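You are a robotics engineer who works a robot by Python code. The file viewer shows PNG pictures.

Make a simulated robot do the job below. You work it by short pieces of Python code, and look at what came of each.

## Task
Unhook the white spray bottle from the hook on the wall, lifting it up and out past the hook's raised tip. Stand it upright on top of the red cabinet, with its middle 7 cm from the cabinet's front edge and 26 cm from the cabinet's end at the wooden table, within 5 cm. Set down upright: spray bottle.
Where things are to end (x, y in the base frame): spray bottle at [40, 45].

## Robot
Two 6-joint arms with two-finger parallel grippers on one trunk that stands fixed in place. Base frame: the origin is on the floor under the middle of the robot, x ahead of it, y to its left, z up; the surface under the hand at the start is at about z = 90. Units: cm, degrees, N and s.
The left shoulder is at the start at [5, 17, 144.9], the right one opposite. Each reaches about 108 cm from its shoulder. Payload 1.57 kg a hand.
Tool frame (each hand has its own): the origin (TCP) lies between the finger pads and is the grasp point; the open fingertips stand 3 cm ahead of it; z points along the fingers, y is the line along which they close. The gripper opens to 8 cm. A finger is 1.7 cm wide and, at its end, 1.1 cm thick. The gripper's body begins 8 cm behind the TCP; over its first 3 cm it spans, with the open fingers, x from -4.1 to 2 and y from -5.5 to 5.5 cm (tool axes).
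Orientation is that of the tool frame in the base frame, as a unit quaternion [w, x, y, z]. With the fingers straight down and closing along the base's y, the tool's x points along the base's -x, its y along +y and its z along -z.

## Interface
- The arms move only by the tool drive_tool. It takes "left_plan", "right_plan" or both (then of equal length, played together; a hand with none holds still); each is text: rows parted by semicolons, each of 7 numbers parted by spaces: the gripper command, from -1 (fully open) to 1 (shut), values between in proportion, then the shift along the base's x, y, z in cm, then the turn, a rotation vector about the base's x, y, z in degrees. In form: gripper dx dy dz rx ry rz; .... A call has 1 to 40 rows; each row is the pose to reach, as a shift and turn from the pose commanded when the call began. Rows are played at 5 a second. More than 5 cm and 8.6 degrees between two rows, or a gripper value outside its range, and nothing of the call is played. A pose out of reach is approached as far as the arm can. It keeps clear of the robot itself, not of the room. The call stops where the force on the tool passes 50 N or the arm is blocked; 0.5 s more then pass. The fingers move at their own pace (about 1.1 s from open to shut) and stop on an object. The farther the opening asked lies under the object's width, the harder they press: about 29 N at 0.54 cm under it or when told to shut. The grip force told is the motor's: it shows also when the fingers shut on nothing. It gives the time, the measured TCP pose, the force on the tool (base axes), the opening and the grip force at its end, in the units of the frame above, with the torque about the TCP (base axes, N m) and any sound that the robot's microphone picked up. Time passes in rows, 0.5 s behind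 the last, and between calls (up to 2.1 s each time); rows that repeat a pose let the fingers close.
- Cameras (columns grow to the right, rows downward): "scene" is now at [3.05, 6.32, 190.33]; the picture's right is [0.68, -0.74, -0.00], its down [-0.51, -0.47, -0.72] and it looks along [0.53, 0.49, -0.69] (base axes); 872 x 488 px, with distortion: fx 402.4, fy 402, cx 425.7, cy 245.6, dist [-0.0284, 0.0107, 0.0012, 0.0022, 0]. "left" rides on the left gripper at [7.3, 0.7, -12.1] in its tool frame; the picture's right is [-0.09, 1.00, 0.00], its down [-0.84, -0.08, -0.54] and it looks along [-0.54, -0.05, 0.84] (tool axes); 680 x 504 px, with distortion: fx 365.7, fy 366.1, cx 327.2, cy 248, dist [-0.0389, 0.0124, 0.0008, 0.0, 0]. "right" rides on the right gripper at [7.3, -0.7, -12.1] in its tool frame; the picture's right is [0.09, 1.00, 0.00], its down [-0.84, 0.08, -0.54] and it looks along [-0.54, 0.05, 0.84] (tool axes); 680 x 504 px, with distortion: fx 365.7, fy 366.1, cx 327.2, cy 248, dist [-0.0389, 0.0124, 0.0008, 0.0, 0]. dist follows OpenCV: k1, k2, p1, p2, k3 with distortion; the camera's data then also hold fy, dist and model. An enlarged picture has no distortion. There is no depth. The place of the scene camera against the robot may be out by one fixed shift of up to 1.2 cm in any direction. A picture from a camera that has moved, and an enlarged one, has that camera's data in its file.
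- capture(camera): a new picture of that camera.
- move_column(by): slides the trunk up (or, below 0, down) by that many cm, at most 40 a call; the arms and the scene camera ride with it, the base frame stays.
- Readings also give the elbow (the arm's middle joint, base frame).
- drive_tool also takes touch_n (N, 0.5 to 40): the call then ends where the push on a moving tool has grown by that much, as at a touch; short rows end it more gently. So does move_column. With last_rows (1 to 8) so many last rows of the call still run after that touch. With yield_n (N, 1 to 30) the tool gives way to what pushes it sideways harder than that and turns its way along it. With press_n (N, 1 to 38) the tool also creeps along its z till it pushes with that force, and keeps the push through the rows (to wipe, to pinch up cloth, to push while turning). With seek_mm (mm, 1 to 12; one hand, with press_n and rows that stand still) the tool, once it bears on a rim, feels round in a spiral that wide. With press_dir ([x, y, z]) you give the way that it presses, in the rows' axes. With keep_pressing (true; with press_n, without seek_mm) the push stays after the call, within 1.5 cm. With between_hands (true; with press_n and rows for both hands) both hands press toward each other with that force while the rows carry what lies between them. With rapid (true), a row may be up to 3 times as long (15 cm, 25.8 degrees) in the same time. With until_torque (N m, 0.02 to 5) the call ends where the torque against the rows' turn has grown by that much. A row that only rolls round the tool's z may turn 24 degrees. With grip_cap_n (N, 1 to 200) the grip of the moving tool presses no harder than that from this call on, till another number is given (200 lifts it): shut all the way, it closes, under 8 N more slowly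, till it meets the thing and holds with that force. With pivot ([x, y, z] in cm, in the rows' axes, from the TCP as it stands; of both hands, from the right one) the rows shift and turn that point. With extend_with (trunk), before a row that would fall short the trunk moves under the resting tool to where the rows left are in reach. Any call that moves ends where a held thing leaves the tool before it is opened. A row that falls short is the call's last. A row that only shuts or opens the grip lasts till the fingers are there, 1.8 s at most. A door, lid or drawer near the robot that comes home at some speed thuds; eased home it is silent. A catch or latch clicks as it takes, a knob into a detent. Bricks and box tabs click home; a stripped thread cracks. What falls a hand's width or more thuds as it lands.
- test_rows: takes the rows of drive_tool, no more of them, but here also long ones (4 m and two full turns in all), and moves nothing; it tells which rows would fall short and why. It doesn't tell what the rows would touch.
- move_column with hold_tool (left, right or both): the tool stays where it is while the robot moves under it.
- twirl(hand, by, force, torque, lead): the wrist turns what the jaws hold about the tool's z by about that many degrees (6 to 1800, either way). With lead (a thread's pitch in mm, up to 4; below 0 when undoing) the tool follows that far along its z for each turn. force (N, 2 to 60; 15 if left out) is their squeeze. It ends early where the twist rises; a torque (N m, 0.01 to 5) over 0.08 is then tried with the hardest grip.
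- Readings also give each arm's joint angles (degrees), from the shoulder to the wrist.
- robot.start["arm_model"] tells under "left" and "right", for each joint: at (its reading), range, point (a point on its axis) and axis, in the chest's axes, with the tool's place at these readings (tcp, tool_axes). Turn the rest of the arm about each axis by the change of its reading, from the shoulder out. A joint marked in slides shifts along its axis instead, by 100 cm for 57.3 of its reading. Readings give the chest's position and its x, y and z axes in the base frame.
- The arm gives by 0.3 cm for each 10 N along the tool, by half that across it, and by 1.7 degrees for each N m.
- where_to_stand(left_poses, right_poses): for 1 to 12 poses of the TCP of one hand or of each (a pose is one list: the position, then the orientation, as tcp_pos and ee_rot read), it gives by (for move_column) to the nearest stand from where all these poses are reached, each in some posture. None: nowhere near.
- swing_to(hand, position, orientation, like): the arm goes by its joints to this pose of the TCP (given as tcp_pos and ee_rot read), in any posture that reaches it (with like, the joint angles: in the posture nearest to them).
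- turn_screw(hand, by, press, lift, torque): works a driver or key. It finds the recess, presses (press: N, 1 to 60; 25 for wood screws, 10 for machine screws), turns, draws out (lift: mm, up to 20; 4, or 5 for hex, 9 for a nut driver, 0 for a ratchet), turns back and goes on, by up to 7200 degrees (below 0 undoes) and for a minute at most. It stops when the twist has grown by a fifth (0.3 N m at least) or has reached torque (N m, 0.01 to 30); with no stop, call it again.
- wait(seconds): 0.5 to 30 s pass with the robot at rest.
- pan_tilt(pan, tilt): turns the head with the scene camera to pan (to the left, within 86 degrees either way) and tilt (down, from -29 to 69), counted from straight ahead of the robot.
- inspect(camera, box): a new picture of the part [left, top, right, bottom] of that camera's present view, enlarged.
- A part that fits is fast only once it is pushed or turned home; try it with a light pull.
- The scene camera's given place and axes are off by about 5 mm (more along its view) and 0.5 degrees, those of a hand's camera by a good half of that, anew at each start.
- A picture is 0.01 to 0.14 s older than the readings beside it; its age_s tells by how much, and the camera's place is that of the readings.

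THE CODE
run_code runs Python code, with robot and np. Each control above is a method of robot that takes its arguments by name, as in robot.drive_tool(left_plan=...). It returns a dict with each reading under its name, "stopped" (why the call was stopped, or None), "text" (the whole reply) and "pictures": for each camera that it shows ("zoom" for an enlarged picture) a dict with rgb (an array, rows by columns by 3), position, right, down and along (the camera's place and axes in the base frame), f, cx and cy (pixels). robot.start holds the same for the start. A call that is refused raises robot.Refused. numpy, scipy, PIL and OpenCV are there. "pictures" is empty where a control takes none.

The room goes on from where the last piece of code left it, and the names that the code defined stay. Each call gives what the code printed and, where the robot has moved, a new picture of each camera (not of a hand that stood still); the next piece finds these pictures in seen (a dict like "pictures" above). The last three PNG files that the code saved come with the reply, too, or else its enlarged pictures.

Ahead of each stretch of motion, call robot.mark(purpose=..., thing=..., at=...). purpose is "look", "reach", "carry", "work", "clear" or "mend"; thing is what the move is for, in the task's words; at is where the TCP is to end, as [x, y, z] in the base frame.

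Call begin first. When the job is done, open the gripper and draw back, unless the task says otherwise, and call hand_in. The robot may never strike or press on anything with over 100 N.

Request:
begin()

```text
The code runs in /workdir/runs/start0.
t: 0.0
left_tcp_pos: [79.27, 17.0, 122.81]
left_ee_rot: [0.0, 0.001, 1.0, 0.0]
left_wrist_force: [-0.5, 0.5, -0.4]
left_moment: [0.03, 0.0, 0.0]
left_width: 8.0
left_grasp_force: 0.1
left_joint angles: [0.0, 0.0, 9.5, 10.1, 0.0, -90.0, 0.0]
left_elbow: [69.37, 16.82, 144.87]
right_tcp_pos: [79.46, -16.99, 122.82]
right_ee_rot: [-0.001, -0.001, 1.0, -0.001]
right_wrist_force: [0.2, 0.6, 0.2]
right_moment: [-0.01, 0.01, 0.0]
right_width: 8.02
right_grasp_force: 0.0
right_joint angles: [0.0, 0.0, 8.5, 11.1, 0.0, -90.0, 0.0]
right_elbow: [69.3, -17.04, 144.85]
trunk travel left (down, up): [-95.4, 1.6]
chest position: [0.02, -0.13, 144.78]
chest axes: [[1.0, 0.0, -0.0009], [0.0, 1.0, 0.0], [0.0009, 0.0, 1.0]]
head pan, tilt: [42.6, 43.9]
at 0 s; pictures: scene, right, left
```

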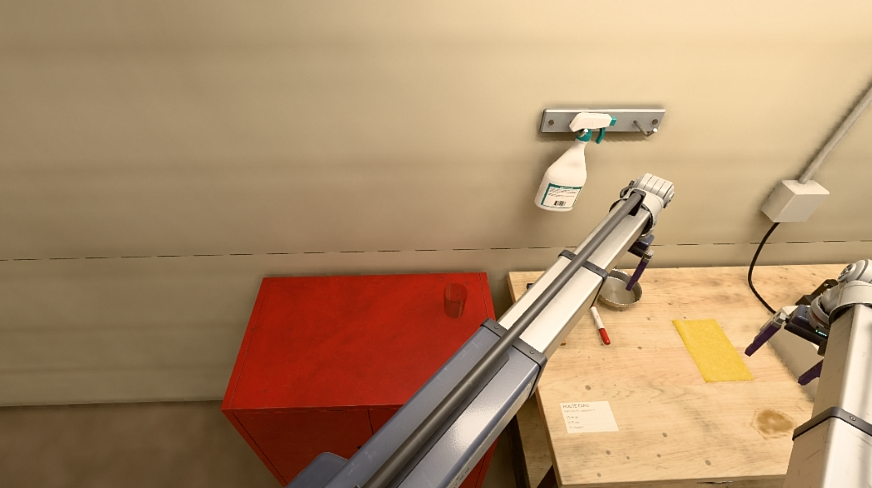

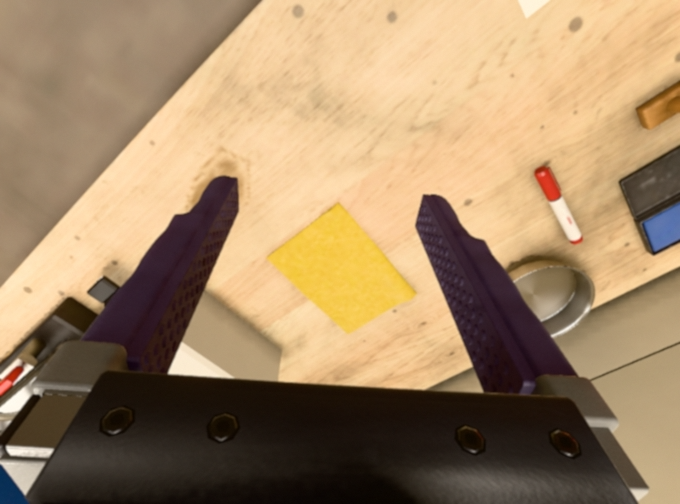

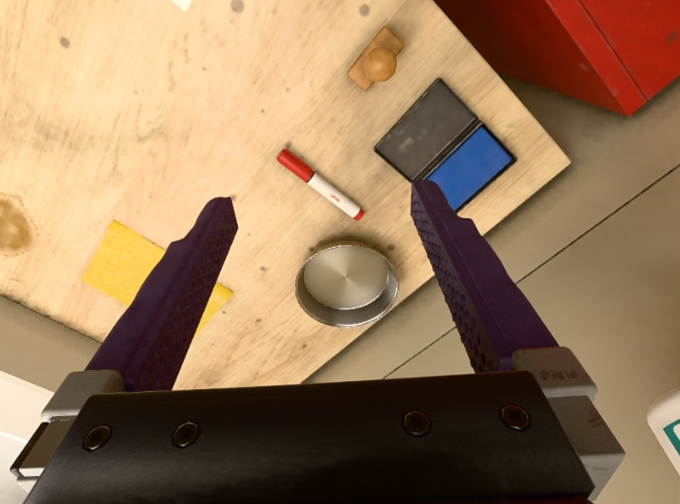

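```python
print(robot.start.keys())
print(robot.start["arm_model"])
for k,p in robot.start["pictures"].items():
    print(k,{a:b for a,b in p.items() if a!='rgb'})
r=robot.inspect(camera="scene",box=[520,90,690,220])
z1=r['pictures']['zoom']
print({a:b for a,b in z1.items() if a!='rgb'}, z1['rgb'].shape)
r=robot.inspect(camera="scene",box=[555,100,665,165])
z2=r['pictures']['zoom']
print({a:b for a,b in z2.items() if a!='rgb'}, z2['rgb'].shape)
r=robot.inspect(camera="scene",box=[200,250,560,450])
z3=r['pictures']['zoom']
print({a:b for a,b in z3.items() if a!='rgb'}, z3['rgb'].shape)
```

```text
dict_keys(['stopped', 'text', 't', 'left_tcp_pos', 'left_ee_rot', 'left_wrist_force', 'left_moment', 'left_width', 'left_grasp_force', 'left_joint angles', 'left_elbow', 'right_tcp_pos', 'right_ee_rot', 'right_wrist_force', 'right_moment', 'right_width', 'right_grasp_force', 'right_joint angles', 'right_elbow', 'trunk travel left (down, up)', 'chest position', 'chest axes', 'head pan, tilt', 'pictures', 'arm_model'])
{'left': {'at': [0.0, 0.0, 9.53, 10.09, -0.02, -89.99, 0.02], 'range': [[-107.0, 107.0], [0.0, 0.0], [0.0, 14.0], [0.0, 14.0], [-164.0, 164.0], [-115.0, 115.0], [-172.0, 172.0]], 'point': [[4.88, 17.0, -10.93], [4.87, 17.0, 0.07], [49.51, 17.0, 0.11], [69.12, 17.0, 0.13], [69.12, 17.0, 0.13], [79.12, 17.0, 0.14], [79.12, 17.0, -6.36]], 'axis': [[-0.0009, 0.0, 1.0], [0.0, 0.0, 0.0], [1.0, -0.0001, 0.0009], [1.0, -0.0001, 0.0009], [-1.0, 0.0001, -0.0009], [-0.0001, -1.0, -0.0003], [-0.001, -0.0003, 1.0]], 'slides': [False, False, True, True, False, False, False], 'tcp': [79.14, 17.0, -21.86], 'tool_axes': [[-1.0, -0.0002, -0.001], [-0.0002, 1.0, 0.0003], [0.001, 0.0003, -1.0]]}, 'right': {'at': [0.0, 0.0, 8.53, 11.09, 0.0, -90.0, 0.0], 'range': [[-107.0, 107.0], [0.0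, 0.0], [0.0, 14.0], [0.0, 14.0], [-164.0, 164.0], [-115.0, 115.0], [-172.0, 172.0]], 'point': [[4.88, -17.0, -10.93], [4.87, -17.0, 0.07], [47.76, -17.0, 0.11], [69.12, -17.0, 0.13], [69.12, -17.0, 0.13], [79.12, -17.0, 0.14], [79.13, -17.0, -6.36]], 'axis': [[0.0009, 0.0, -1.0], [0.0, 0.0, 0.0], [1.0, 0.0, 0.0009], [1.0, 0.0, 0.0009], [1.0, 0.0, 0.0009], [0.0, -1.0, 0.0001], [0.0009, -0.0001, -1.0]], 'slides': [False, False, True, True, False, False, False], 'tcp': [79.14, -17.0, -21.86], 'tool_axes': [[-1.0, 0.0, -0.0009], [0.0, 1.0, -0.0001], [0.0009, -0.0001, -1.0]]}}
scene {'position': array([  3.05,   6.32, 190.33]), 'right': array([ 6.767e-01, -7.363e-01, -6.000e-04]), 'down': array([-0.5113, -0.4693, -0.7199]), 'along': array([ 0.5298,  0.4875, -0.6941]), 'f': 402.4, 'cx': 425.7, 'cy': 245.6, 'fy': 402.0, 'dist': array([-0.0284,  0.0107,  0.0012,  0.0022,  0.    ]), 'model': 'radial', 'age_s': 0.101}
right {'position': array([ 72.23, -17.58, 134.83]), 'right': array([-9.330e-02,  9.957e-01,  2.000e-04]), 'down': array([0.8379, 0.0784, 0.5402]), 'along': array([ 0.5378,  0.0507, -0.8415]), 'f': 365.7, 'cx': 327.2, 'cy': 248.0, 'fy': 366.1, 'dist': array([-0.0389,  0.0124,  0.0008,  0.    ,  0.    ]), 'model': 'radial', 'age_s': 0.096}
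left {'position': array([ 72.01,  17.53, 134.83]), 'right': array([9.210e-02, 9.958e-01, 5.000e-04]), 'down': array([ 0.8365, -0.0777,  0.5425]), 'along': array([ 0.5402, -0.0495, -0.8401]), 'f': 365.7, 'cx': 327.2, 'cy': 248.0, 'fy': 366.1, 'dist': array([-0.0389,  0.0124,  0.0008,  0.    ,  0.    ]), 'model': 'radial', 'age_s': 0.091}
{'position': array([  3.05,   6.32, 190.33]), 'right': array([ 6.767e-01, -7.363e-01, -6.000e-04]), 'down': array([-0.5113, -0.4693, -0.7199]), 'along': array([ 0.5298,  0.4875, -0.6941]), 'f': 1484.2, 'cx': -229.9, 'cy': 581.8, 'age_s': 0.095} (487, 872, 3)
{'position': array([  3.05,   6.32, 190.33]), 'right': array([ 6.767e-01, -7.363e-01, -6.000e-04]), 'down': array([-0.5113, -0.4693, -0.7199]), 'along': array([ 0.5298,  0.4875, -0.6941]), 'f': 2953.4, 'cx': -924.5, 'cy': 1081.7, 'age_s': 0.082} (487, 872, 3)
{'position': array([  3.05,   6.32, 190.33]), 'right': array([ 6.767e-01, -7.363e-01, -6.000e-04]), 'down': array([-0.5113, -0.4693, -0.7199]), 'along': array([ 0.5298,  0.4875, -0.6941]), 'f': 963.2, 'cx': 549.2, 'cy': -9.6, 'age_s': 0.078} (487, 872, 3)
at 3 s; pictures: 002_zoom.png, 003_zoom.png, 004_zoom.png
```

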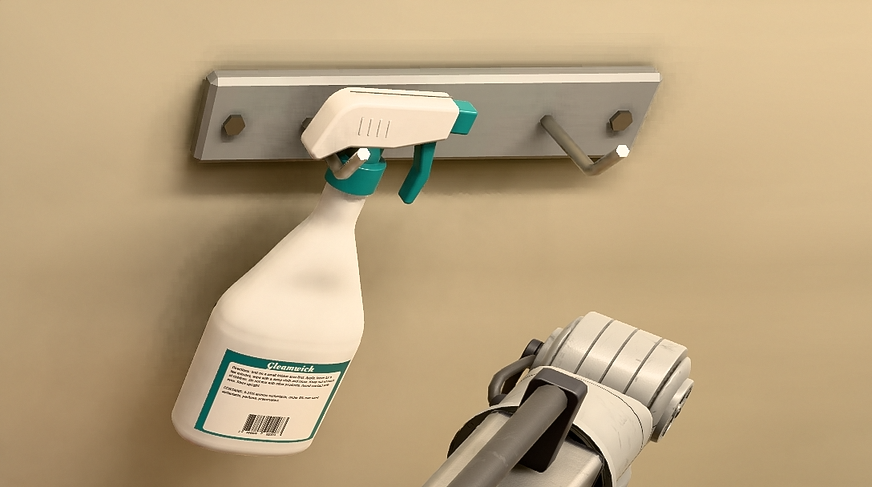

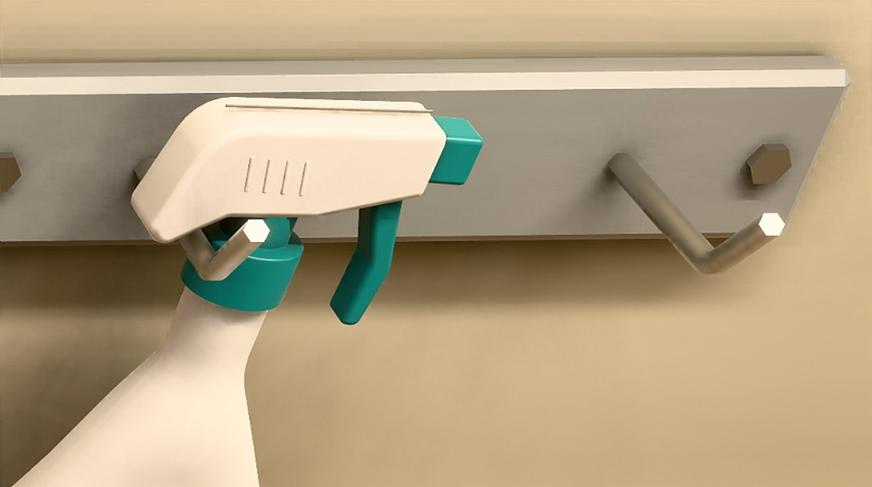

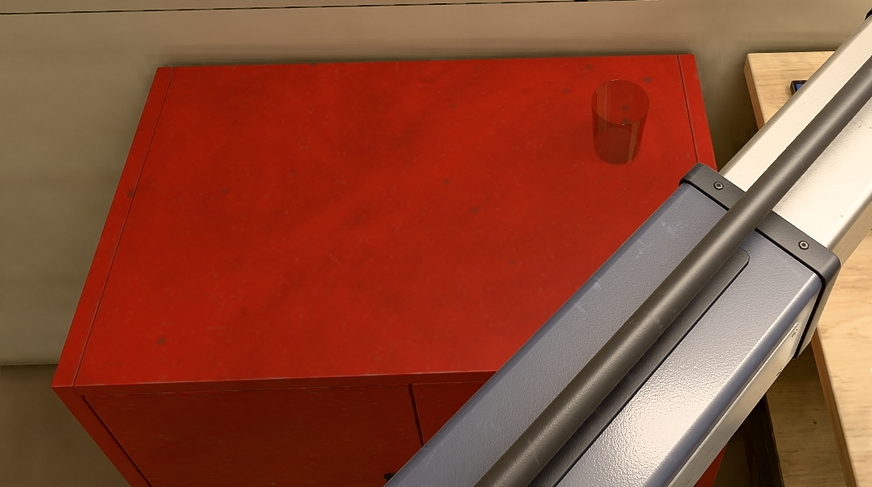

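```python
import cv2
from PIL import Image
from scipy.spatial.transform import Rotation as R
np.set_printoptions(precision=2,suppress=True)
P0=robot.start['pictures']
def ray(p,u,v):
    if 'dist' in p and p['dist'] is not None:
        K=np.array([[p['f'],0,p['cx']],[0,p.get('fy',p['f']),p['cy']],[0,0,1]])
        x,y=cv2.undistortPoints(np.array([[[u,v]]],float),K,np.array(p['dist']))[0,0]
    else:
        x,y=(u-p['cx'])/p['f'],(v-p['cy'])/p['f']
    d=x*np.array(p['right'])+y*np.array(p['down'])+np.array(p['along'])
    return np.array(p['position'],float),d/np.linalg.norm(d)
def proj(p,X):
    X=np.atleast_2d(X)-np.array(p['position'])
    c=np.stack([X@p['right'],X@p['down'],X@p['along']],1)
    K=np.array([[p['f'],0,p['cx']],[0,p.get('fy',p['f']),p['cy']],[0,0,1]])
    d=np.array(p['dist']) if 'dist' in p else np.zeros(5)
    return cv2.projectPoints(c,np.zeros(3),np.zeros(3),K,d)[0][:,0]
def onz(p,u,v,z):
    o,d=ray(p,u,v); return o+d*(z-o[2])/d[2]
def onplane(p,u,v,n,c):
    o,d=ray(p,u,v); return o+d*(c-o@n)/(d@n)
def tri(*rs):
    A=np.zeros((3,3));b=np.zeros(3)
    for o,d in rs:
        M=np.eye(3)-np.outer(d,d);A+=M;b+=M@o
    X=np.linalg.solve(A,b)
    return X,[round(float(np.linalg.norm(np.cross(X-o,d))),2) for o,d in rs]
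S,L,Rr=P0['scene'],P0['left'],P0['right']
print('table corner',tri(ray(S,508,272),ray(L,571,162)))
print('cab corner',tri(ray(z3,694,54),ray(L,630,116)))
print('cab corner inner',tri(ray(z3,678,55),ray(L,646,101)))
print('marker cap',tri(ray(S,607,343),ray(L,281,154),ray(Rr,541,168)))
# wall line
def planeof(p,a,b):
    o,d1=ray(p,*a);_,d2=ray(p,*b);n=np.cross(d1,d2);n/=np.linalg.norm(n);return n,n@o
n1,c1=planeof(S,(20,259.5),(850,241.5))
n2,c2=planeof(L,(680,183),(385,378))
n3,c3=planeof(Rr,(680,342),(592,380))
dl=np.cross(n1,n2);dl/=np.linalg.norm(dl);print(dl)
pt=np.linalg.solve(np.array([n1,n2,dl]),[c1,c2,0]);print(pt)
print('table back edge',onz(S,508,272,90),onz(S,840,265,90),onz(L,571,162,90),onz(L,305,380,90))
r=robot.inspect(camera="left",box=[430,0,680,200]); zl=r['pictures']['zoom']
r=robot.inspect(camera="left",box=[560,360,680,504]); zl2=r['pictures']['zoom']
r=robot.inspect(camera="scene",box=[520,140,610,220]); z4=r['pictures']['zoom']
```

```text
table corner (array([91.81, 49.23, 86.83]), [0.19, 0.19])
cab corner (array([85.7 , 54.25, 88.1 ]), [0.28, 0.28])
cab corner inner (array([84.1 , 55.86, 87.89]), [0.22, 0.22])
marker cap (array([85.78, 10.9 , 90.27]), [0.68, 0.61, 0.38])
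[ 0.85 -0.14 -0.5 ]
[ 82.5   -1.39 139.55]
table back edge [88.92 47.75 90.  ] [169.59 -35.18  90.  ] [90.61 47.33 90.  ] [130.33   7.89  90.  ]
at 3 s; pictures: 005_zoom.png, 006_zoom.png, 007_zoom.png
```

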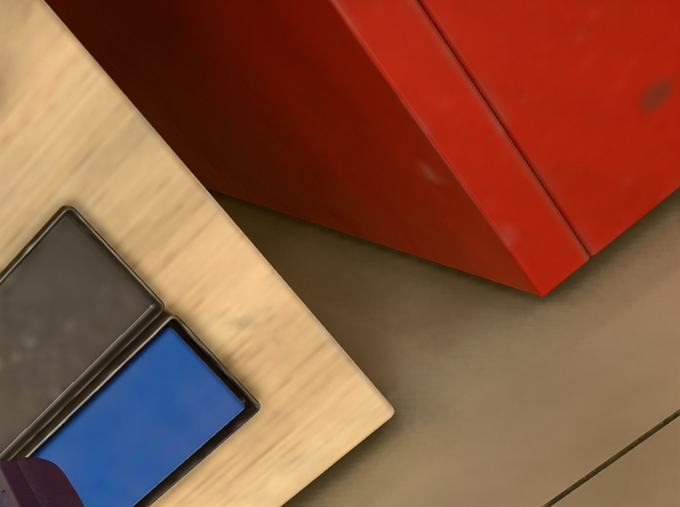

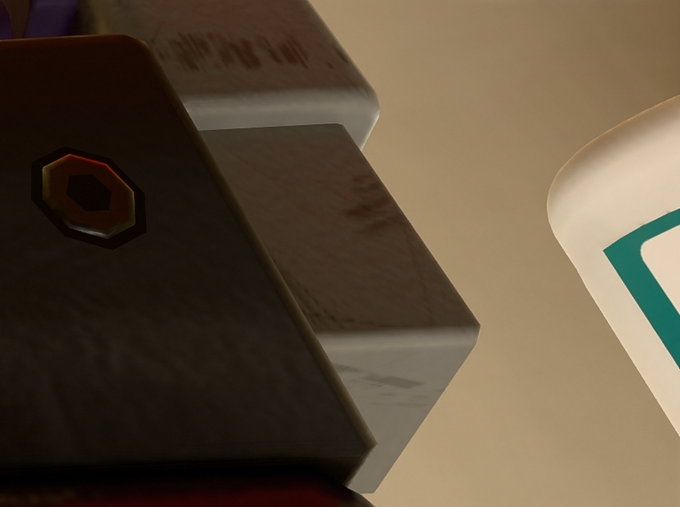

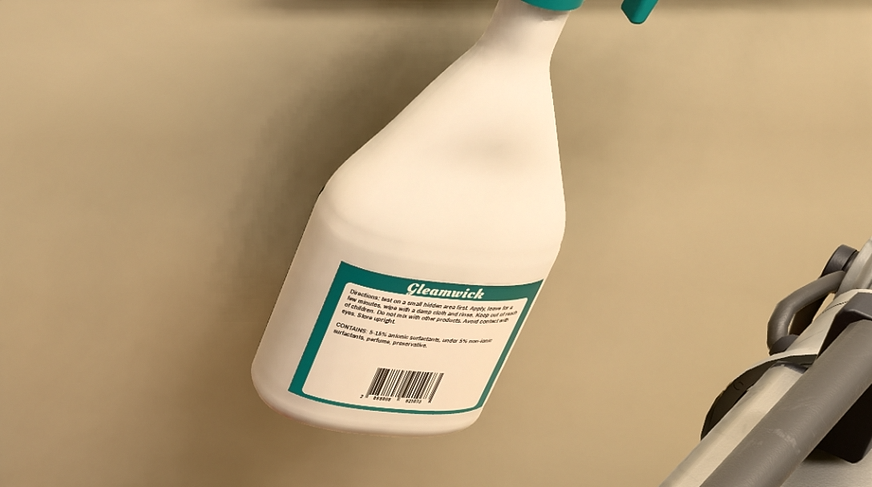

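```python
print('label BR',tri(ray(z4,482,408),ray(zl2,603,250)))
print('cab corner',tri(ray(z3,694,54),ray(zl,541,296)))
print('cab corner in',tri(ray(z3,678,55),ray(zl,589,257)))
print('table corner',tri(ray(z3,746,53),ray(zl,394,412)))
for z in (86,88,90):
    print(z,[onz(z3,*q,z) for q in [(158,68),(694,54),(52,386),(495,371),(717,168)]])
    print('   L',[onz(zl,*q,z) for q in [(541,296),(332,0),(680,187)]])
# wall line
for z in (80,85,90,95,100,105):
    out=[]
    for p,a,b in [(S,(20,259.5),(850,241.5)),(L,(680,183),(385,378)),(Rr,(680,342),(592,380))]:
        A,B=onz(p,*a,z),onz(p,*b,z);d=(B-A)/np.linalg.norm(B-A);n=np.array([-d[1],d[0],0]);
        out.append((round(np.degrees(np.arctan2(n[1],n[0])),1),round((A+B)/2@np.array([.713,.701,0]),1)))
    print(z,out)
r=robot.inspect(camera="scene",box=[535,100,610,150]); z5=r['pictures']['zoom']
r=robot.inspect(camera="scene",box=[605,100,680,150]); z6=r['pictures']['zoom']
```

```text
label BR (array([ 92.7 ,  34.55, 123.22]), [0.55, 0.55])
cab corner (array([85.83, 54.29, 87.83]), [0.2, 0.2])
cab corner in (array([84.07, 55.85, 87.95]), [0.24, 0.24])
table corner (array([91.85, 49.27, 86.82]), [0.14, 0.14])
86 [array([ 32.71, 110.22,  86.  ]), array([87.13, 54.96, 86.  ]), array([-0.06, 77.47, 86.  ]), array([33.94, 42.94, 86.  ]), array([72.87, 40.72, 86.  ])]
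   L [array([86.5 , 55.96, 86.  ]), array([72.35, 41.97, 86.  ]), array([81.74, 60.95, 86.  ])]
88 [array([ 32.14, 108.23,  88.  ]), array([85.52, 54.03, 88.  ]), array([-0.  , 76.11, 88.  ]), array([33.34, 42.24, 88.  ]), array([71.53, 40.06, 88.  ])]
   L [array([85.9 , 54.39, 88.  ]), array([72.34, 40.97, 88.  ]), array([81.34, 59.17, 88.  ])]
90 [array([ 31.58, 106.23,  90.  ]), array([83.91, 53.1 , 90.  ]), array([ 0.06, 74.75, 90.  ]), array([32.75, 41.54, 90.  ]), array([70.19, 39.41, 90.  ])]
   L [array([85.31, 52.82, 90.  ]), array([72.32, 39.97, 90.  ]), array([80.94, 57.39, 90.  ])]
80 [(np.float64(44.3), np.float64(118.3)), (np.float64(42.4), np.float64(121.3)), (np.float64(46.3), np.float64(134.9))]
85 [(np.float64(44.3), np.float64(113.3)), (np.float64(42.4), np.float64(116.0)), (np.float64(46.3), np.float64(126.1))]
90 [(np.float64(44.3), np.float64(108.2)), (np.float64(42.4), np.float64(110.8)), (np.float64(46.3), np.float64(117.4))]
95 [(np.float64(44.3), np.float64(103.2)), (np.float64(42.4), np.float64(105.5)), (np.float64(46.3), np.float64(108.7))]
100 [(np.float64(44.3), np.float64(98.1)), (np.float64(42.4), np.float64(100.3)), (np.float64(46.3), np.float64(100.0))]
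105 [(np.float64(44.3), np.float64(93.0)), (np.float64(42.4), np.float64(95.0)), (np.float64(46.3), np.float64(91.2))]
at 3 s; pictures: 008_zoom.png, 009_zoom.png
```

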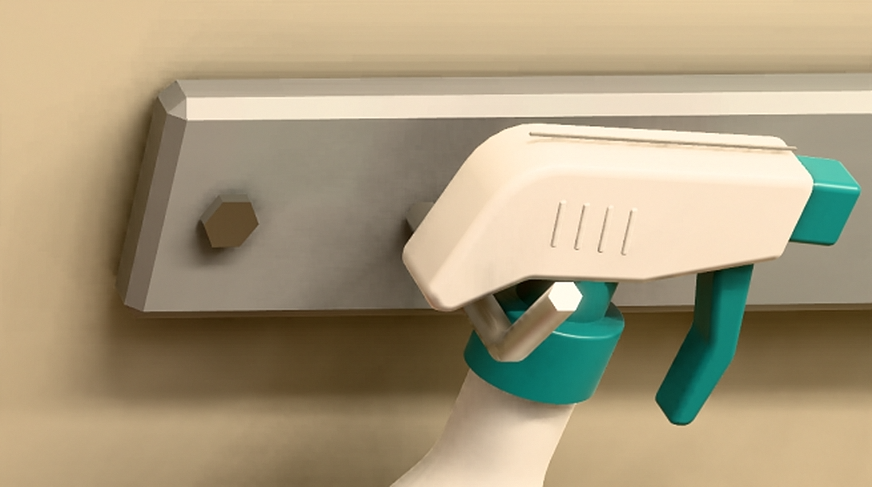

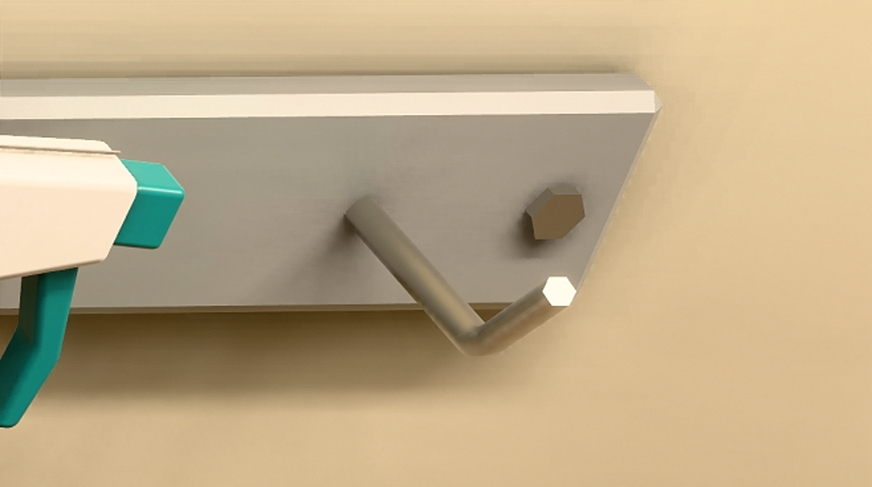

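```python
r=robot.inspect(camera="scene",box=[540,290,800,470]); za=r['pictures']['zoom']
def up(p,name,s=2):
    Image.fromarray(p['rgb']).resize((p['rgb'].shape[1]*s,p['rgb'].shape[0]*s),Image.BICUBIC).save(name)
up(za,'za.png',2);up(L,'L.png');up(Rr,'R.png')
```

```text
at 3 s; pictures: za.png, L.png, R.png
```

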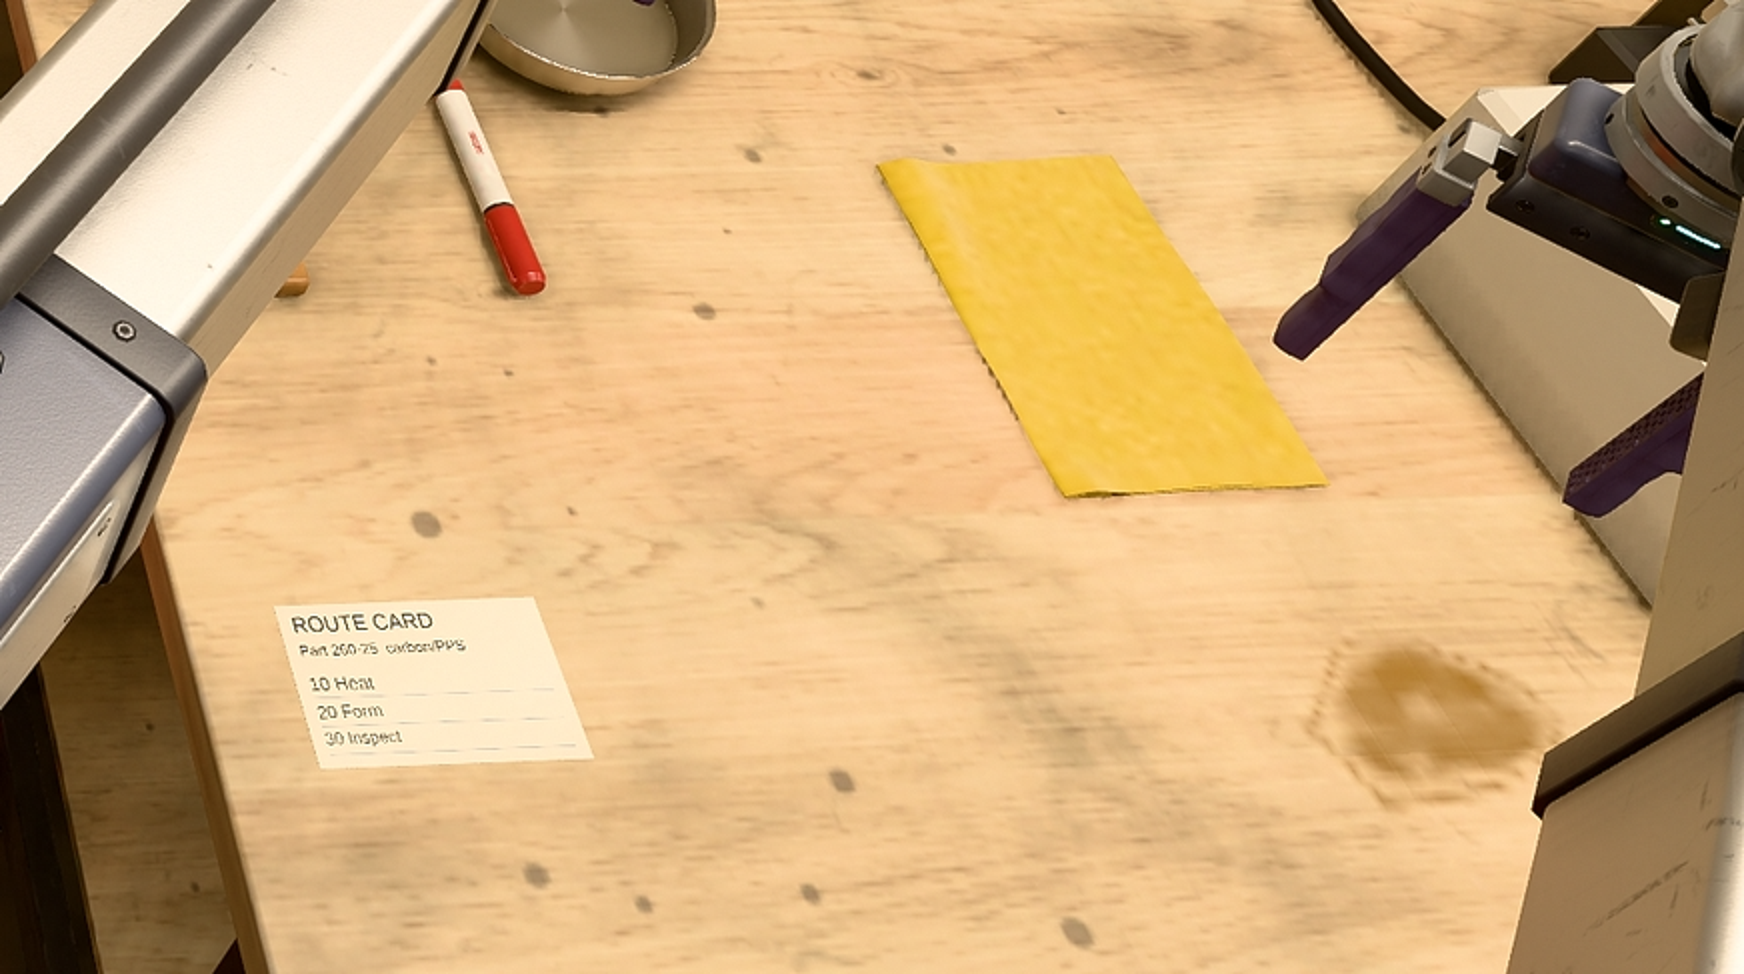

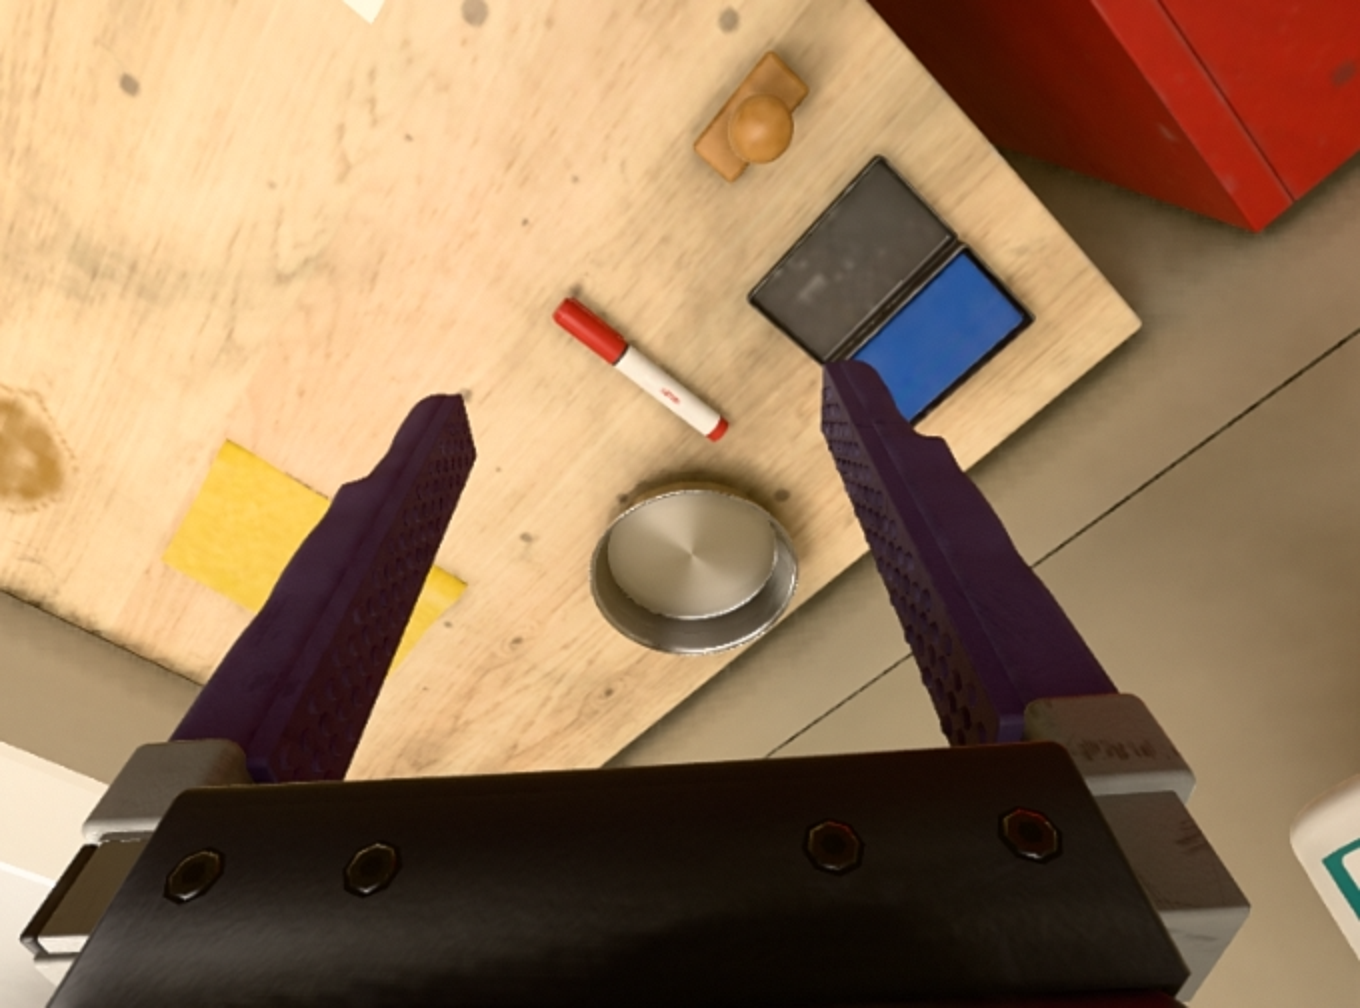

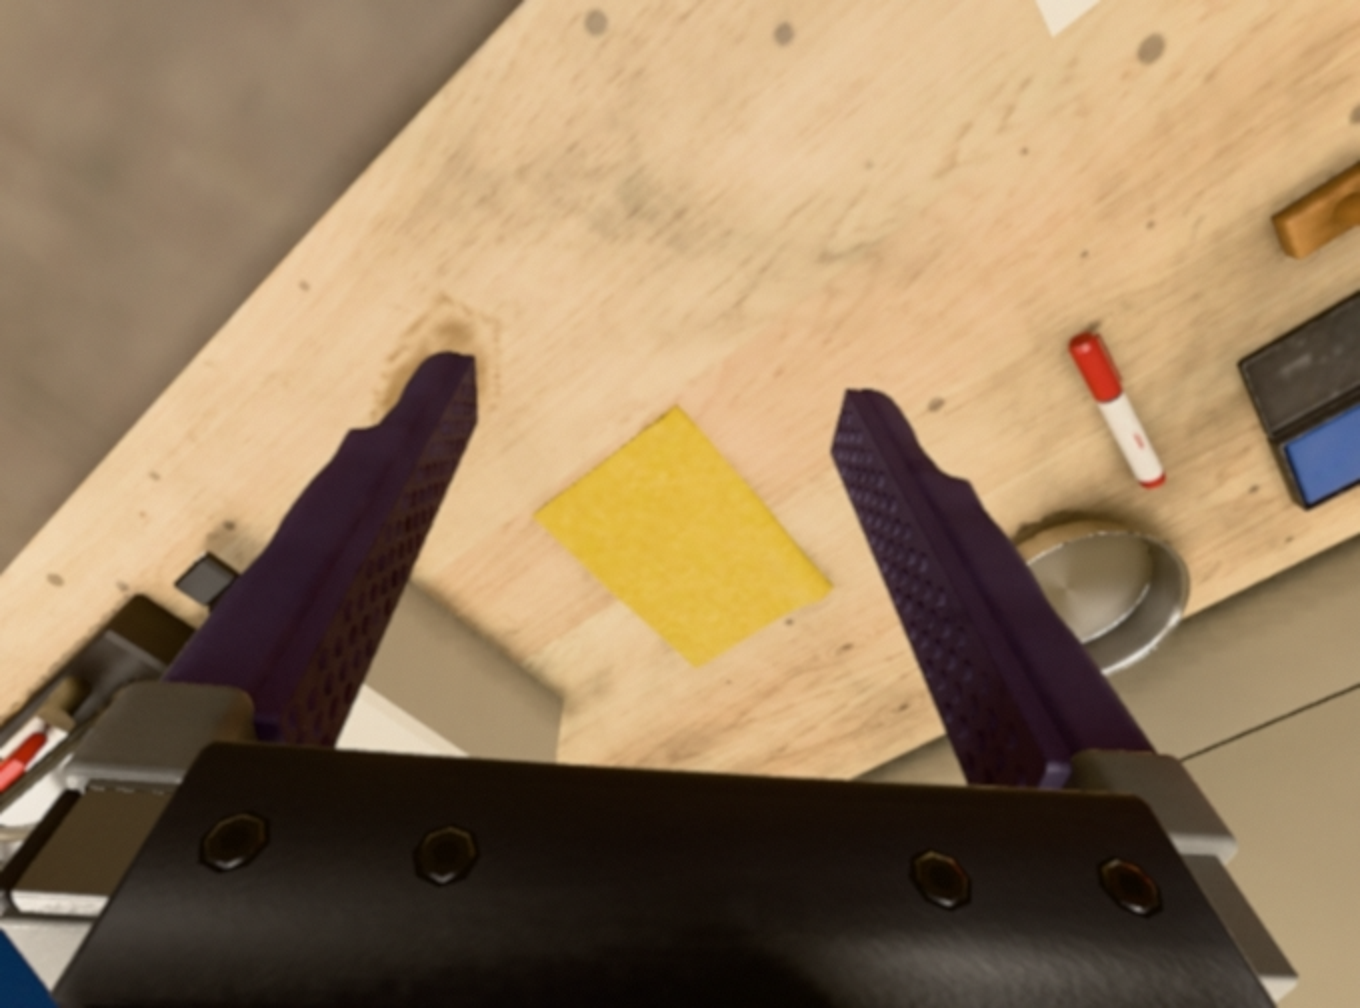

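```python
from scipy.optimize import least_squares
h=lambda a:((a[0]-.5)/2,(a[1]-.5)/2)
obs=[ # name, on table, list of (cam,pic,uv)
('card',1,[(0,za,h((534,597))),(1,L,h((372,23))),(2,Rr,h((1055,36)))]),
('k1',1,[(0,za,h((426,524))),(1,L,h((474,11))),(2,Rr,h((1151,48)))]),
('k2',1,[(0,za,h((842,780))),(1,L,h((129,84))),(2,Rr,h((784,33)))]),
('k3',1,[(0,za,h((1076,932))),(2,Rr,h((596,22)))]),
('k4',1,[(0,za,h((571,511))),(1,L,h((409,138))),(2,Rr,h((1024,151)))]),
('k5',1,[(0,za,h((508,373))),(1,L,h((525,222))),(2,Rr,h((1084,254)))]),
('k6',1,[(0,za,h((949,149))),(1,L,h((447,625))),(2,Rr,h((790,622)))]),
('k7',1,[(0,za,h((868,74))),(1,L,h((518,641))),(2,Rr,h((847,647)))]),
('cl',0,[(0,za,h((1328,485))),(1,L,h((163,560))),(2,Rr,h((534,516)))]),
('tc',1,[(0,z3,(746,53)),(1,zl,(394,412))]),
('cc',0,[(0,z3,(694,54)),(1,zl,(541,296))]),
('cc2',0,[(0,z3,(678,55)),(1,zl,(589,257))]),
('cspot',0,[(0,z3,(648,80)),(1,zl,(656,95))]),
('label',0,[(0,z4,(482,408)),(1,zl2,(603,250))]),
]
def adj(p,c):
    q=dict(p);Rm=R.from_rotvec(np.radians(c[3:])).as_matrix()
    q['position']=np.array(p['position'])+c[:3]
    for k in('right','down','along'):q[k]=Rm@np.array(p[k])
    return q
X0=np.array([tri(*[ray(p,*uv) for c,p,uv in o[2]])[0] for o in obs])
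wl=[(0,S,(20,259.5)),(0,S,(850,241.5)),(1,L,h((1358,332))),(1,L,h((770,754))),(2,Rr,h((1358,686))),(2,Rr,h((1186,760)))]
def res(x):
    C=x[:18].reshape(3,6);zt,ang,wc,wz=x[18:22];X=x[22:].reshape(-1,3);r=[]
    n=np.array([np.cos(np.radians(ang)),np.sin(np.radians(ang)),0])
    for o,Xi in zip(obs,X):
        for c,p,uv in o[2]:
            r+=list((proj(adj(p,C[c]),Xi)[0]-uv)/p['f']*380/0.4)
        if o[1]:r.append((Xi[2]-zt)/0.05)
    for c,p,uv in wl:
        r.append((onplane(adj(p,C[c]),*uv,n,wc)[2]-wz)/0.25)
    r+=list(C[0,:3]/0.8)+list(C[0,3:]/0.4)+list(C[1:,:3].ravel()/0.25)+list(C[1:,3:].ravel()/0.3)
    r.append((zt-90)/1.0)
    return np.array(r)
s=least_squares(res,np.r_[np.zeros(18),90,44.5,100,100,X0.ravel()])
C=s.x[:18].reshape(3,6);print(C,s.x[18:22],s.cost)
ang,wc=s.x[19:21];n=np.array([np.cos(np.radians(ang)),np.sin(np.radians(ang)),0]);t=np.array([n[1],-n[0],0]);ez=np.array([0,0,1.])
W=lambda X:np.array([X@t,X@n,X[2]])
for o,X in zip(obs,s.x[22:].reshape(-1,3)):print(o[0],X,W(X))
```

```text
[[ 0.45 -0.11 -0.   -0.09 -0.44  0.01]
 [-0.01  0.1   0.16  0.11  0.03  0.1 ]
 [-0.03 -0.09 -0.17  0.04  0.   -0.11]] [ 90.19  44.73  98.78 100.4 ] 8.438904448572613
card [70.2   3.14 90.23] [47.17 52.08 90.23]
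k1 [70.2   8.52 90.18] [43.35 55.87 90.18]
k2 [ 71.55 -10.95  90.18] [58.13 43.13 90.18]
k3 [ 71.95 -20.7   90.18] [65.34 36.55 90.18]
k4 [75.77  3.56 90.16] [50.8  56.34 90.16]
k5 [80.92  9.22 90.17] [50.4  63.98 90.17]
k6 [111.68  -3.01  90.21] [80.73 77.22 90.21]
k7 [114.06   2.37  90.17] [78.58 82.7  90.17]
cl [103.1  -23.75  90.19] [89.43 56.53 90.19]
tc [90.54 47.57 90.18] [29.93 97.8  90.18]
cc [85.15 52.85 90.45] [22.37 97.69 90.45]
cc2 [83.51 54.44 90.47] [20.09 97.64 90.47]
cspot [76.93 54.62 90.6 ] [15.33 93.09 90.6 ]
label [ 92.79  34.37 123.89] [ 40.88  90.11 123.89]
at 3 s; pictures: none, as the robot has not moved
```

```python
A=lambda p:adj(p,C[0])
print('cab',[W(onz(A(z3),*q,90.3)) for q in [(158,68),(694,54),(52,386),(495,371),(717,168)]])
print('target',W(np.array([40,45,90.])))
print('glass',W(onz(A(z3),616,150,90.3)),onz(A(z3),616,150,90.3))
print('rail back top',W(onplane(A(z6),635,73,n,wc)),W(onplane(A(z5),175,80,n,wc)))
for th in (1.2,1.5,1.8,2):
    print(th,'rail front',W(onplane(A(z6),655,92,n,wc-th+.3)),W(onplane(A(z5),186,98,n,wc-th+.3)))
    root=onplane(A(z6),358,212,n,wc-th);print(' root',W(root))
    print(' bend',W(onplane(A(z6),478,342,t,root@t)),'tip',W(onplane(A(z6),559,291,t,root@t)))
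    print(' bend level',W(onz(A(z6),478,342,root[2])))
    root=onplane(A(z5),420,217,n,wc-th);print(' root',W(root))
    print(' bend',W(onplane(A(z5),507,348,t,root@t)),'tip',W(onplane(A(z5),566,297,t,root@t)))
for nn in (92,93,94):
    print(nn)
    for nm,p,q in [('head top',z5,(530,133)),('head top front',z5,(795,147)),('nozzle',z5,(850,200)),('tail',z5,(440,305)),('collar',z5,(545,345)),('neck',z4,(518,50)),('shL',z4,(322,195)),('shR',z4,(565,225)),('botL',z4,(252,375)),('botR',z4,(485,395))]:
        print('  ',nm,W(onplane(A(p),*q,n,nn)))
for nm,q in [('TL',(342,262)),('BL',(288,391)),('TR',(546,279)),('BR',(482,408))]:print(nm,W(onplane(A(z4),*q,n,90.1)))
```

```text
cab [array([-52.11,  97.63,  90.3 ]), array([22.4 , 97.87, 90.3 ]), array([-51.81,  53.1 ,  90.3 ]), array([-5.43, 53.11, 90.3 ]), array([22.47, 78.39, 90.3 ])]
target [-3.82 60.09 90.  ]
glass [ 9.97 81.6  90.3 ] [64.99 50.34 90.3 ]
rail back top [ 59.87  98.78 147.68] [ 30.65  98.78 147.7 ]
1.2 rail front [ 60.    97.88 147.58] [ 30.71  97.88 147.65]
 root [ 53.33  97.58 144.57]
 bend [ 53.33  90.58 144.66] tip [ 53.33  88.4  147.14]
 bend level [ 53.44  90.74 144.57]
 root [ 37.35  97.58 144.53]
 bend [ 37.35  90.61 144.63] tip [ 37.35  88.39 147.13]
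1.5 rail front [ 59.79  97.58 147.72] [ 30.61  97.58 147.79]
 root [ 53.15  97.28 144.72]
 bend [ 53.15  90.3  144.81] tip [ 53.15  88.13 147.29]
 bend level [ 53.25  90.46 144.72]
 root [ 37.22  97.28 144.68]
 bend [ 37.22  90.33 144.78] tip [ 37.22  88.12 147.27]
1.8 rail front [ 59.59  97.28 147.87] [ 30.5   97.28 147.93]
 root [ 52.96  96.98 144.87]
 bend [ 52.96  90.02 144.96] tip [ 52.96  87.86 147.43]
 bend level [ 53.07  90.18 144.87]
 root [ 37.09  96.98 144.84]
 bend [ 37.09  90.05 144.93] tip [ 37.09  87.85 147.41]
2 rail front [ 59.45  97.08 147.96] [ 30.43  97.08 148.02]
 root [ 52.84  96.78 144.97]
 bend [ 52.84  89.84 145.06] tip [ 52.84  87.68 147.52]
 bend level [ 52.95  90.   144.97]
 root [ 37.    96.78 144.94]
 bend [ 37.    89.87 145.03] tip [ 37.    87.67 147.51]
92
   head top [ 37.02  92.   149.45]
   head top front [ 43.52  92.   149.02]
   nozzle [ 45.3   92.   147.66]
   tail [ 36.02  92.   145.04]
   collar [ 38.93  92.   143.93]
   neck [ 38.53  92.   140.57]
   shL [ 32.05  92.   133.87]
   shR [ 42.84  92.   132.16]
   botL [ 30.93  92.   124.46]
   botR [ 41.79  92.   123.08]
93
   head top [ 37.48  93.   148.97]
   head top front [ 44.05  93.   148.53]
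   nozzle [ 45.86  93.   147.15]
   tail [ 36.47  93.   144.51]
   collar [ 39.41  93.   143.39]
   neck [ 39.01  93.   139.99]
   shL [ 32.45  93.   133.2 ]
   shR [ 43.37  93.   131.48]
   botL [ 31.31  93.   123.68]
   botR [ 42.3   93.   122.29]
94
   head top [ 37.94  94.   148.49]
   head top front [ 44.58  94.   148.05]
   nozzle [ 46.41  94.   146.65]
   tail [ 36.92  94.   143.98]
   collar [ 39.89  94.   142.84]
   neck [ 39.48  94.   139.4 ]
   shL [ 32.85  94.   132.54]
   shR [ 43.9  94.  130.8]
   botL [ 31.7   94.   122.91]
   botR [ 42.82  94.   121.5 ]
TL [ 32.85  90.1  131.79]
BL [ 31.96  90.1  125.01]
TR [ 41.81  90.1  130.75]
BR [ 40.87  90.1  123.86]
at 3 s; pictures: none, as the robot has not moved
```

```python
B=lambda tt,nn,z: tt*t+nn*n+z*ez
def q2R(q): return R.from_quat([q[1],q[2],q[3],q[0]])
def R2q(r): q=r.as_quat(); return [q[3],q[0],q[1],q[2]]
def toolR(head,roll=0,pitch=0):
    z=np.array([np.cos(np.radians(head)),np.sin(np.radians(head)),0]);x=-ez;y=np.cross(z,x)
    R0=R.from_matrix(np.stack([x,y,z],1))
    return R0*R.from_rotvec([0,np.radians(pitch),0])*R.from_rotvec([0,0,np.radians(roll)])
def plan(p0,R0,poses,g):
    g=np.broadcast_to(g,len(poses))
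    return '; '.join(' '.join('%.3f'%v for v in [gi,*(p-p0),*np.degrees((Ri*R0.inv()).as_rotvec())]) for gi,(p,Ri) in zip(g,poses))
ease=lambda s:s*s*(3-2*s)
def wristpath(p0,R0,p1,R1,N,e=ease):
    w0=p0-22*R0.apply(ez);w1=p1-22*R1.apply(ez);rv=(R1*R0.inv()).as_rotvec();out=[]
    for i in range(1,N+1):
        s_=e(i/N);Ri=R.from_rotvec(rv*s_)*R0;out.append((w0+(w1-w0)*s_+22*Ri.apply(ez),Ri))
    return out
st=robot.start
pL,RL=np.array(st['left_tcp_pos']),q2R(st['left_ee_rot']);pR,RR=np.array(st['right_tcp_pos']),q2R(st['right_ee_rot'])
Rg=toolR(ang,7.3);print(W(Rg.apply([1,0,0])),W(Rg.apply([0,1,0])))
pre=B(39,80,140.3)
ps=wristpath(pL,RL,pre,Rg,20)
print(robot.test_rows(left_plan=plan(pL,RL,ps,-1))['text'])
print('table front',W(onz(Rr,262,0,90.2)),W(onz(Rr,0,288,90.2)),W(onz(A(S),560,484,90.2)))
print('box',onz(Rr,208,291,90.2),onz(Rr,281,348,90.2))
for hd in (100,105,110,115,120):
    print(hd,robot.where_to_stand(left_poses=[[40,45,108.8,*R2q(toolR(hd))]])['text'])
```

```text
[-0.13  0.   -0.99] [-0.99  0.    0.13]
left hand would fall short: row 3, 4, 5, 6, 7, 8, 9, 10, 11, 12, 13, 14, 15, 16, 17, 18, 19, 20 (row 3: the arm can't take that pose from this posture; short by 0.6 cm and 2.0 degrees; no clear posture reaches the last pose from here; it does with the tool turned by [-8.0, 8.0, -9.0] degrees about the base axes; with extend_with the robot looks for a place from which the rows are in reach)
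table front [67.52 33.57 90.2 ] [126.73  33.72  90.2 ] [29.6  33.44 90.2 ]
box [110.5  -32.84  90.2 ] [122.37 -21.05  90.2 ]
100 by: None
105 by: None
110 by: None
115 by: None
120 by: None
at 3 s; pictures: scene
```

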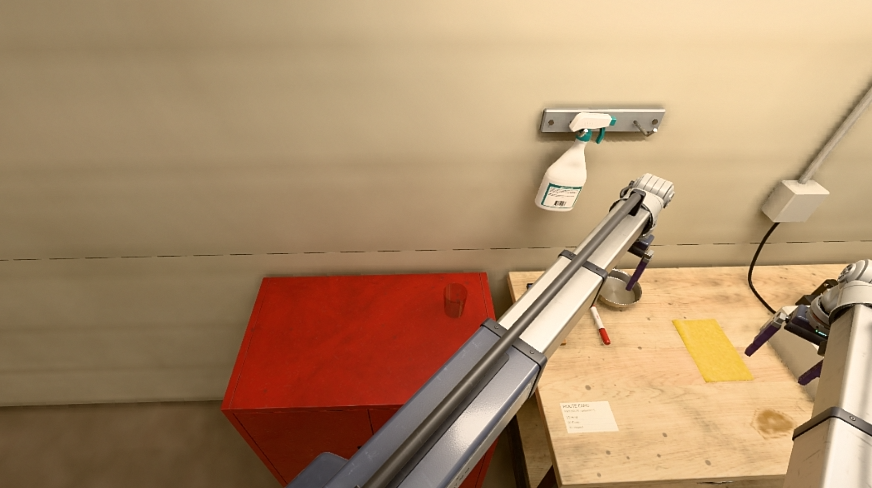

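```python
def T(**k):
    try: return robot.test_rows(**k)['text'].split('\nat ')[0]
    except robot.Refused as e: return 'REF '+str(e)
for z in (144.8,144,143,146):
    ps=wristpath(pL,RL,B(39,80,z),Rg,20);print(z,T(left_plan=plan(pL,RL,ps,-1)))
for hd in (90,100,105,110,115,120,130,-25,-35):
    print(hd,[robot.where_to_stand(left_poses=[[40,45,z,*R2q(toolR(hd))]])['text'] for z in (144.8,108.8,109.8,104.8)])
print([robot.where_to_stand(left_poses=[[*B(39,92,z),*R2q(Rg)]])['text'] for z in (144.8,143,142,141,140.3,139.8)])
print([robot.where_to_stand(right_poses=[[40,45,z,*R2q(toolR(50))]])['text'] for z in (144.8,108.8,109.8,104.8)])
```

```text
144.8 every row is in reach
144 left hand would fall short: row 7, 8, 9, 10, 11, 12, 13, 14, 15, 16, 17, 18, 19, 20 (row 7: the arm can't take that pose from this posture; short by 0.7 cm and 3.0 degrees; no clear posture reaches the last pose from here; it does with the tool turned by [-1.0, 1.0, -15.0] degrees about the base axes; with extend_with the robot looks for a place from which the rows are in reach)
143 left hand would fall short: row 5, 6, 7, 8, 9, 10, 11, 12, 13, 14, 15, 16, 17, 18, 19, 20 (row 5: the arm can't take that pose from this posture; short by 1.3 cm and 5.0 degrees; no clear posture reaches the last pose from here; with extend_with the robot looks for a place from which the rows are in reach)
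146 left hand would fall short: row 8, 9, 10, 11, 12, 13, 14, 15, 16, 17, 18, 19, 20 (row 8: the arm can't take that pose from this posture; short by 2.1 cm and 7.0 degrees; no clear posture reaches the last pose from here; it does with the tool turned by [3.0, -3.0, 30.0] degrees about the base axes; with extend_with the robot looks for a place from which the rows are in reach)
90 ['by: None', 'by: None', 'by: None', 'by: None']
100 ['by: None', 'by: None', 'by: None', 'by: None']
105 ['by: 0.0', 'by: None', 'by: None', 'by: -40.0']
110 ['by: 0.0', 'by: None', 'by: None', 'by: -40.0']
115 ['by: 0.0', 'by: None', 'by: None', 'by: -40.0']
120 ['by: 0.0', 'by: None', 'by: None', 'by: -40.0']
130 ['by: None', 'by: None', 'by: None', 'by: None']
-25 ['by: None', 'by: None', 'by: None', 'by: None']
-35 ['by: 0.0', 'by: None', 'by: None', 'by: -40.0']
['by: 0.0', 'by: None', 'by: None', 'by: None', 'by: None', 'by: None']
['by: None', 'by: None', 'by: None', 'by: None']
at 3 s; pictures: scene
```

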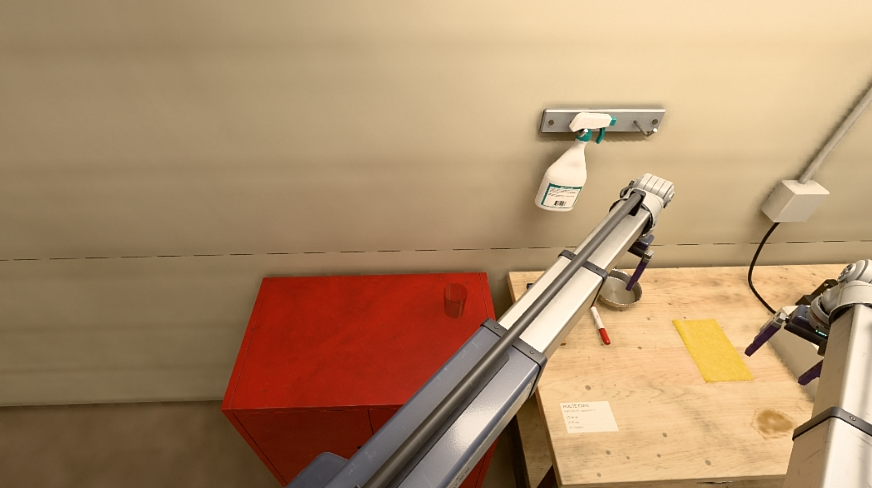

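```python
for dz in (-0.5,-1,-2,-4,1):
    a='; '.join('-1 0 0 %.2f 0 0 0'%(dz*i/4) for i in range(1,5))
    print(dz,'L:',T(left_plan=a)); print('   both:',T(left_plan=a,right_plan=a))
import inspect as I
print([m for m in dir(robot) if not m.startswith('_')])
```

```text
-0.5 L: left hand would fall short: row 3, 4 (row 3: the arm can't take that pose from this posture; short by 0.4 cm and 0.0 degrees; no clear posture reaches the last pose from here; with extend_with the robot looks for a place from which the rows are in reach)
   both: left hand would fall short: row 3, 4 (row 3: the arm can't take that pose from this posture; short by 0.4 cm and 0.0 degrees; no clear posture reaches the last pose from here; with extend_with the robot looks for a place from which the rows are in reach)
right hand would fall short: row 3, 4 (row 3: the arm can't take that pose from this posture; short by 0.4 cm and 0.0 degrees; no clear posture reaches the last pose from here; with extend_with the robot looks for a place from which the rows are in reach)
-1 L: left hand would fall short: row 2, 3, 4 (row 2: the arm can't take that pose from this posture; short by 0.5 cm and 0.0 degrees; no clear posture reaches the last pose from here; with extend_with the robot looks for a place from which the rows are in reach)
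   both: left hand would fall short: row 2, 3, 4 (row 2: the arm can't take that pose from this posture; short by 0.5 cm and 0.0 degrees; no clear posture reaches the last pose from here; with extend_with the robot looks for a place from which the rows are in reach)
right hand would fall short: row 2, 3, 4 (row 2: the arm can't take that pose from this posture; short by 0.5 cm and 0.0 degrees; no clear posture reaches the last pose from here; with extend_with the robot looks for a place from which the rows are in reach)
-2 L: left hand would fall short: row 1, 2, 3, 4 (row 1: the arm can't take that pose from this posture; short by 0.5 cm and 0.0 degrees; no clear posture reaches the last pose from here; with extend_with the robot looks for a place from which the rows are in reach)
   both: left hand would fall short: row 1, 2, 3, 4 (row 1: the arm can't take that pose from this posture; short by 0.5 cm and 0.0 degrees; no clear posture reaches the last pose from here; with extend_with the robot looks for a place from which the rows are in reach)
right hand would fall short: row 1, 2, 3, 4 (row 1: the arm can't take that pose from this posture; short by 0.5 cm and 0.0 degrees; no clear posture reaches the last pose from here; with extend_with the robot looks for a place from which the rows are in reach)
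-4 L: left hand would fall short: row 1, 2, 3, 4 (row 1: the arm can't take that pose from this posture; short by 1.0 cm and 0.0 degrees; no clear posture reaches the last pose from here; with extend_with the robot looks for a place from which the rows are in reach)
   both: left hand would fall short: row 1, 2, 3, 4 (row 1: the arm can't take that pose from this posture; short by 1.0 cm and 0.0 degrees; no clear posture reaches the last pose from here; with extend_with the robot looks for a place from which the rows are in reach)
right hand would fall short: row 1, 2, 3, 4 (row 1: the arm can't take that pose from this posture; short by 1.0 cm and 0.0 degrees; no clear posture reaches the last pose from here; with extend_with the robot looks for a place from which the rows are in reach)
1 L: left hand would fall short: row 2, 3, 4 (row 2: the arm can't take that pose from this posture; short by 0.5 cm and 0.0 degrees; no clear posture reaches the last pose from here; with extend_with the robot looks for a place from which the rows are in reach)
   both: left hand would fall short: row 2, 3, 4 (row 2: the arm can't take that pose from this posture; short by 0.5 cm and 0.0 degrees; no clear posture reaches the last pose from here; with extend_with the robot looks for a place from which the rows are in reach)
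right hand would fall short: row 2, 3, 4 (row 2: the arm can't take that pose from this posture; short by 0.5 cm and 0.0 degrees; no clear posture reaches the last pose from here; with extend_with the robot looks for a place from which the rows are in reach)
['Refused', 'start']
at 3 s; pictures: scene
```

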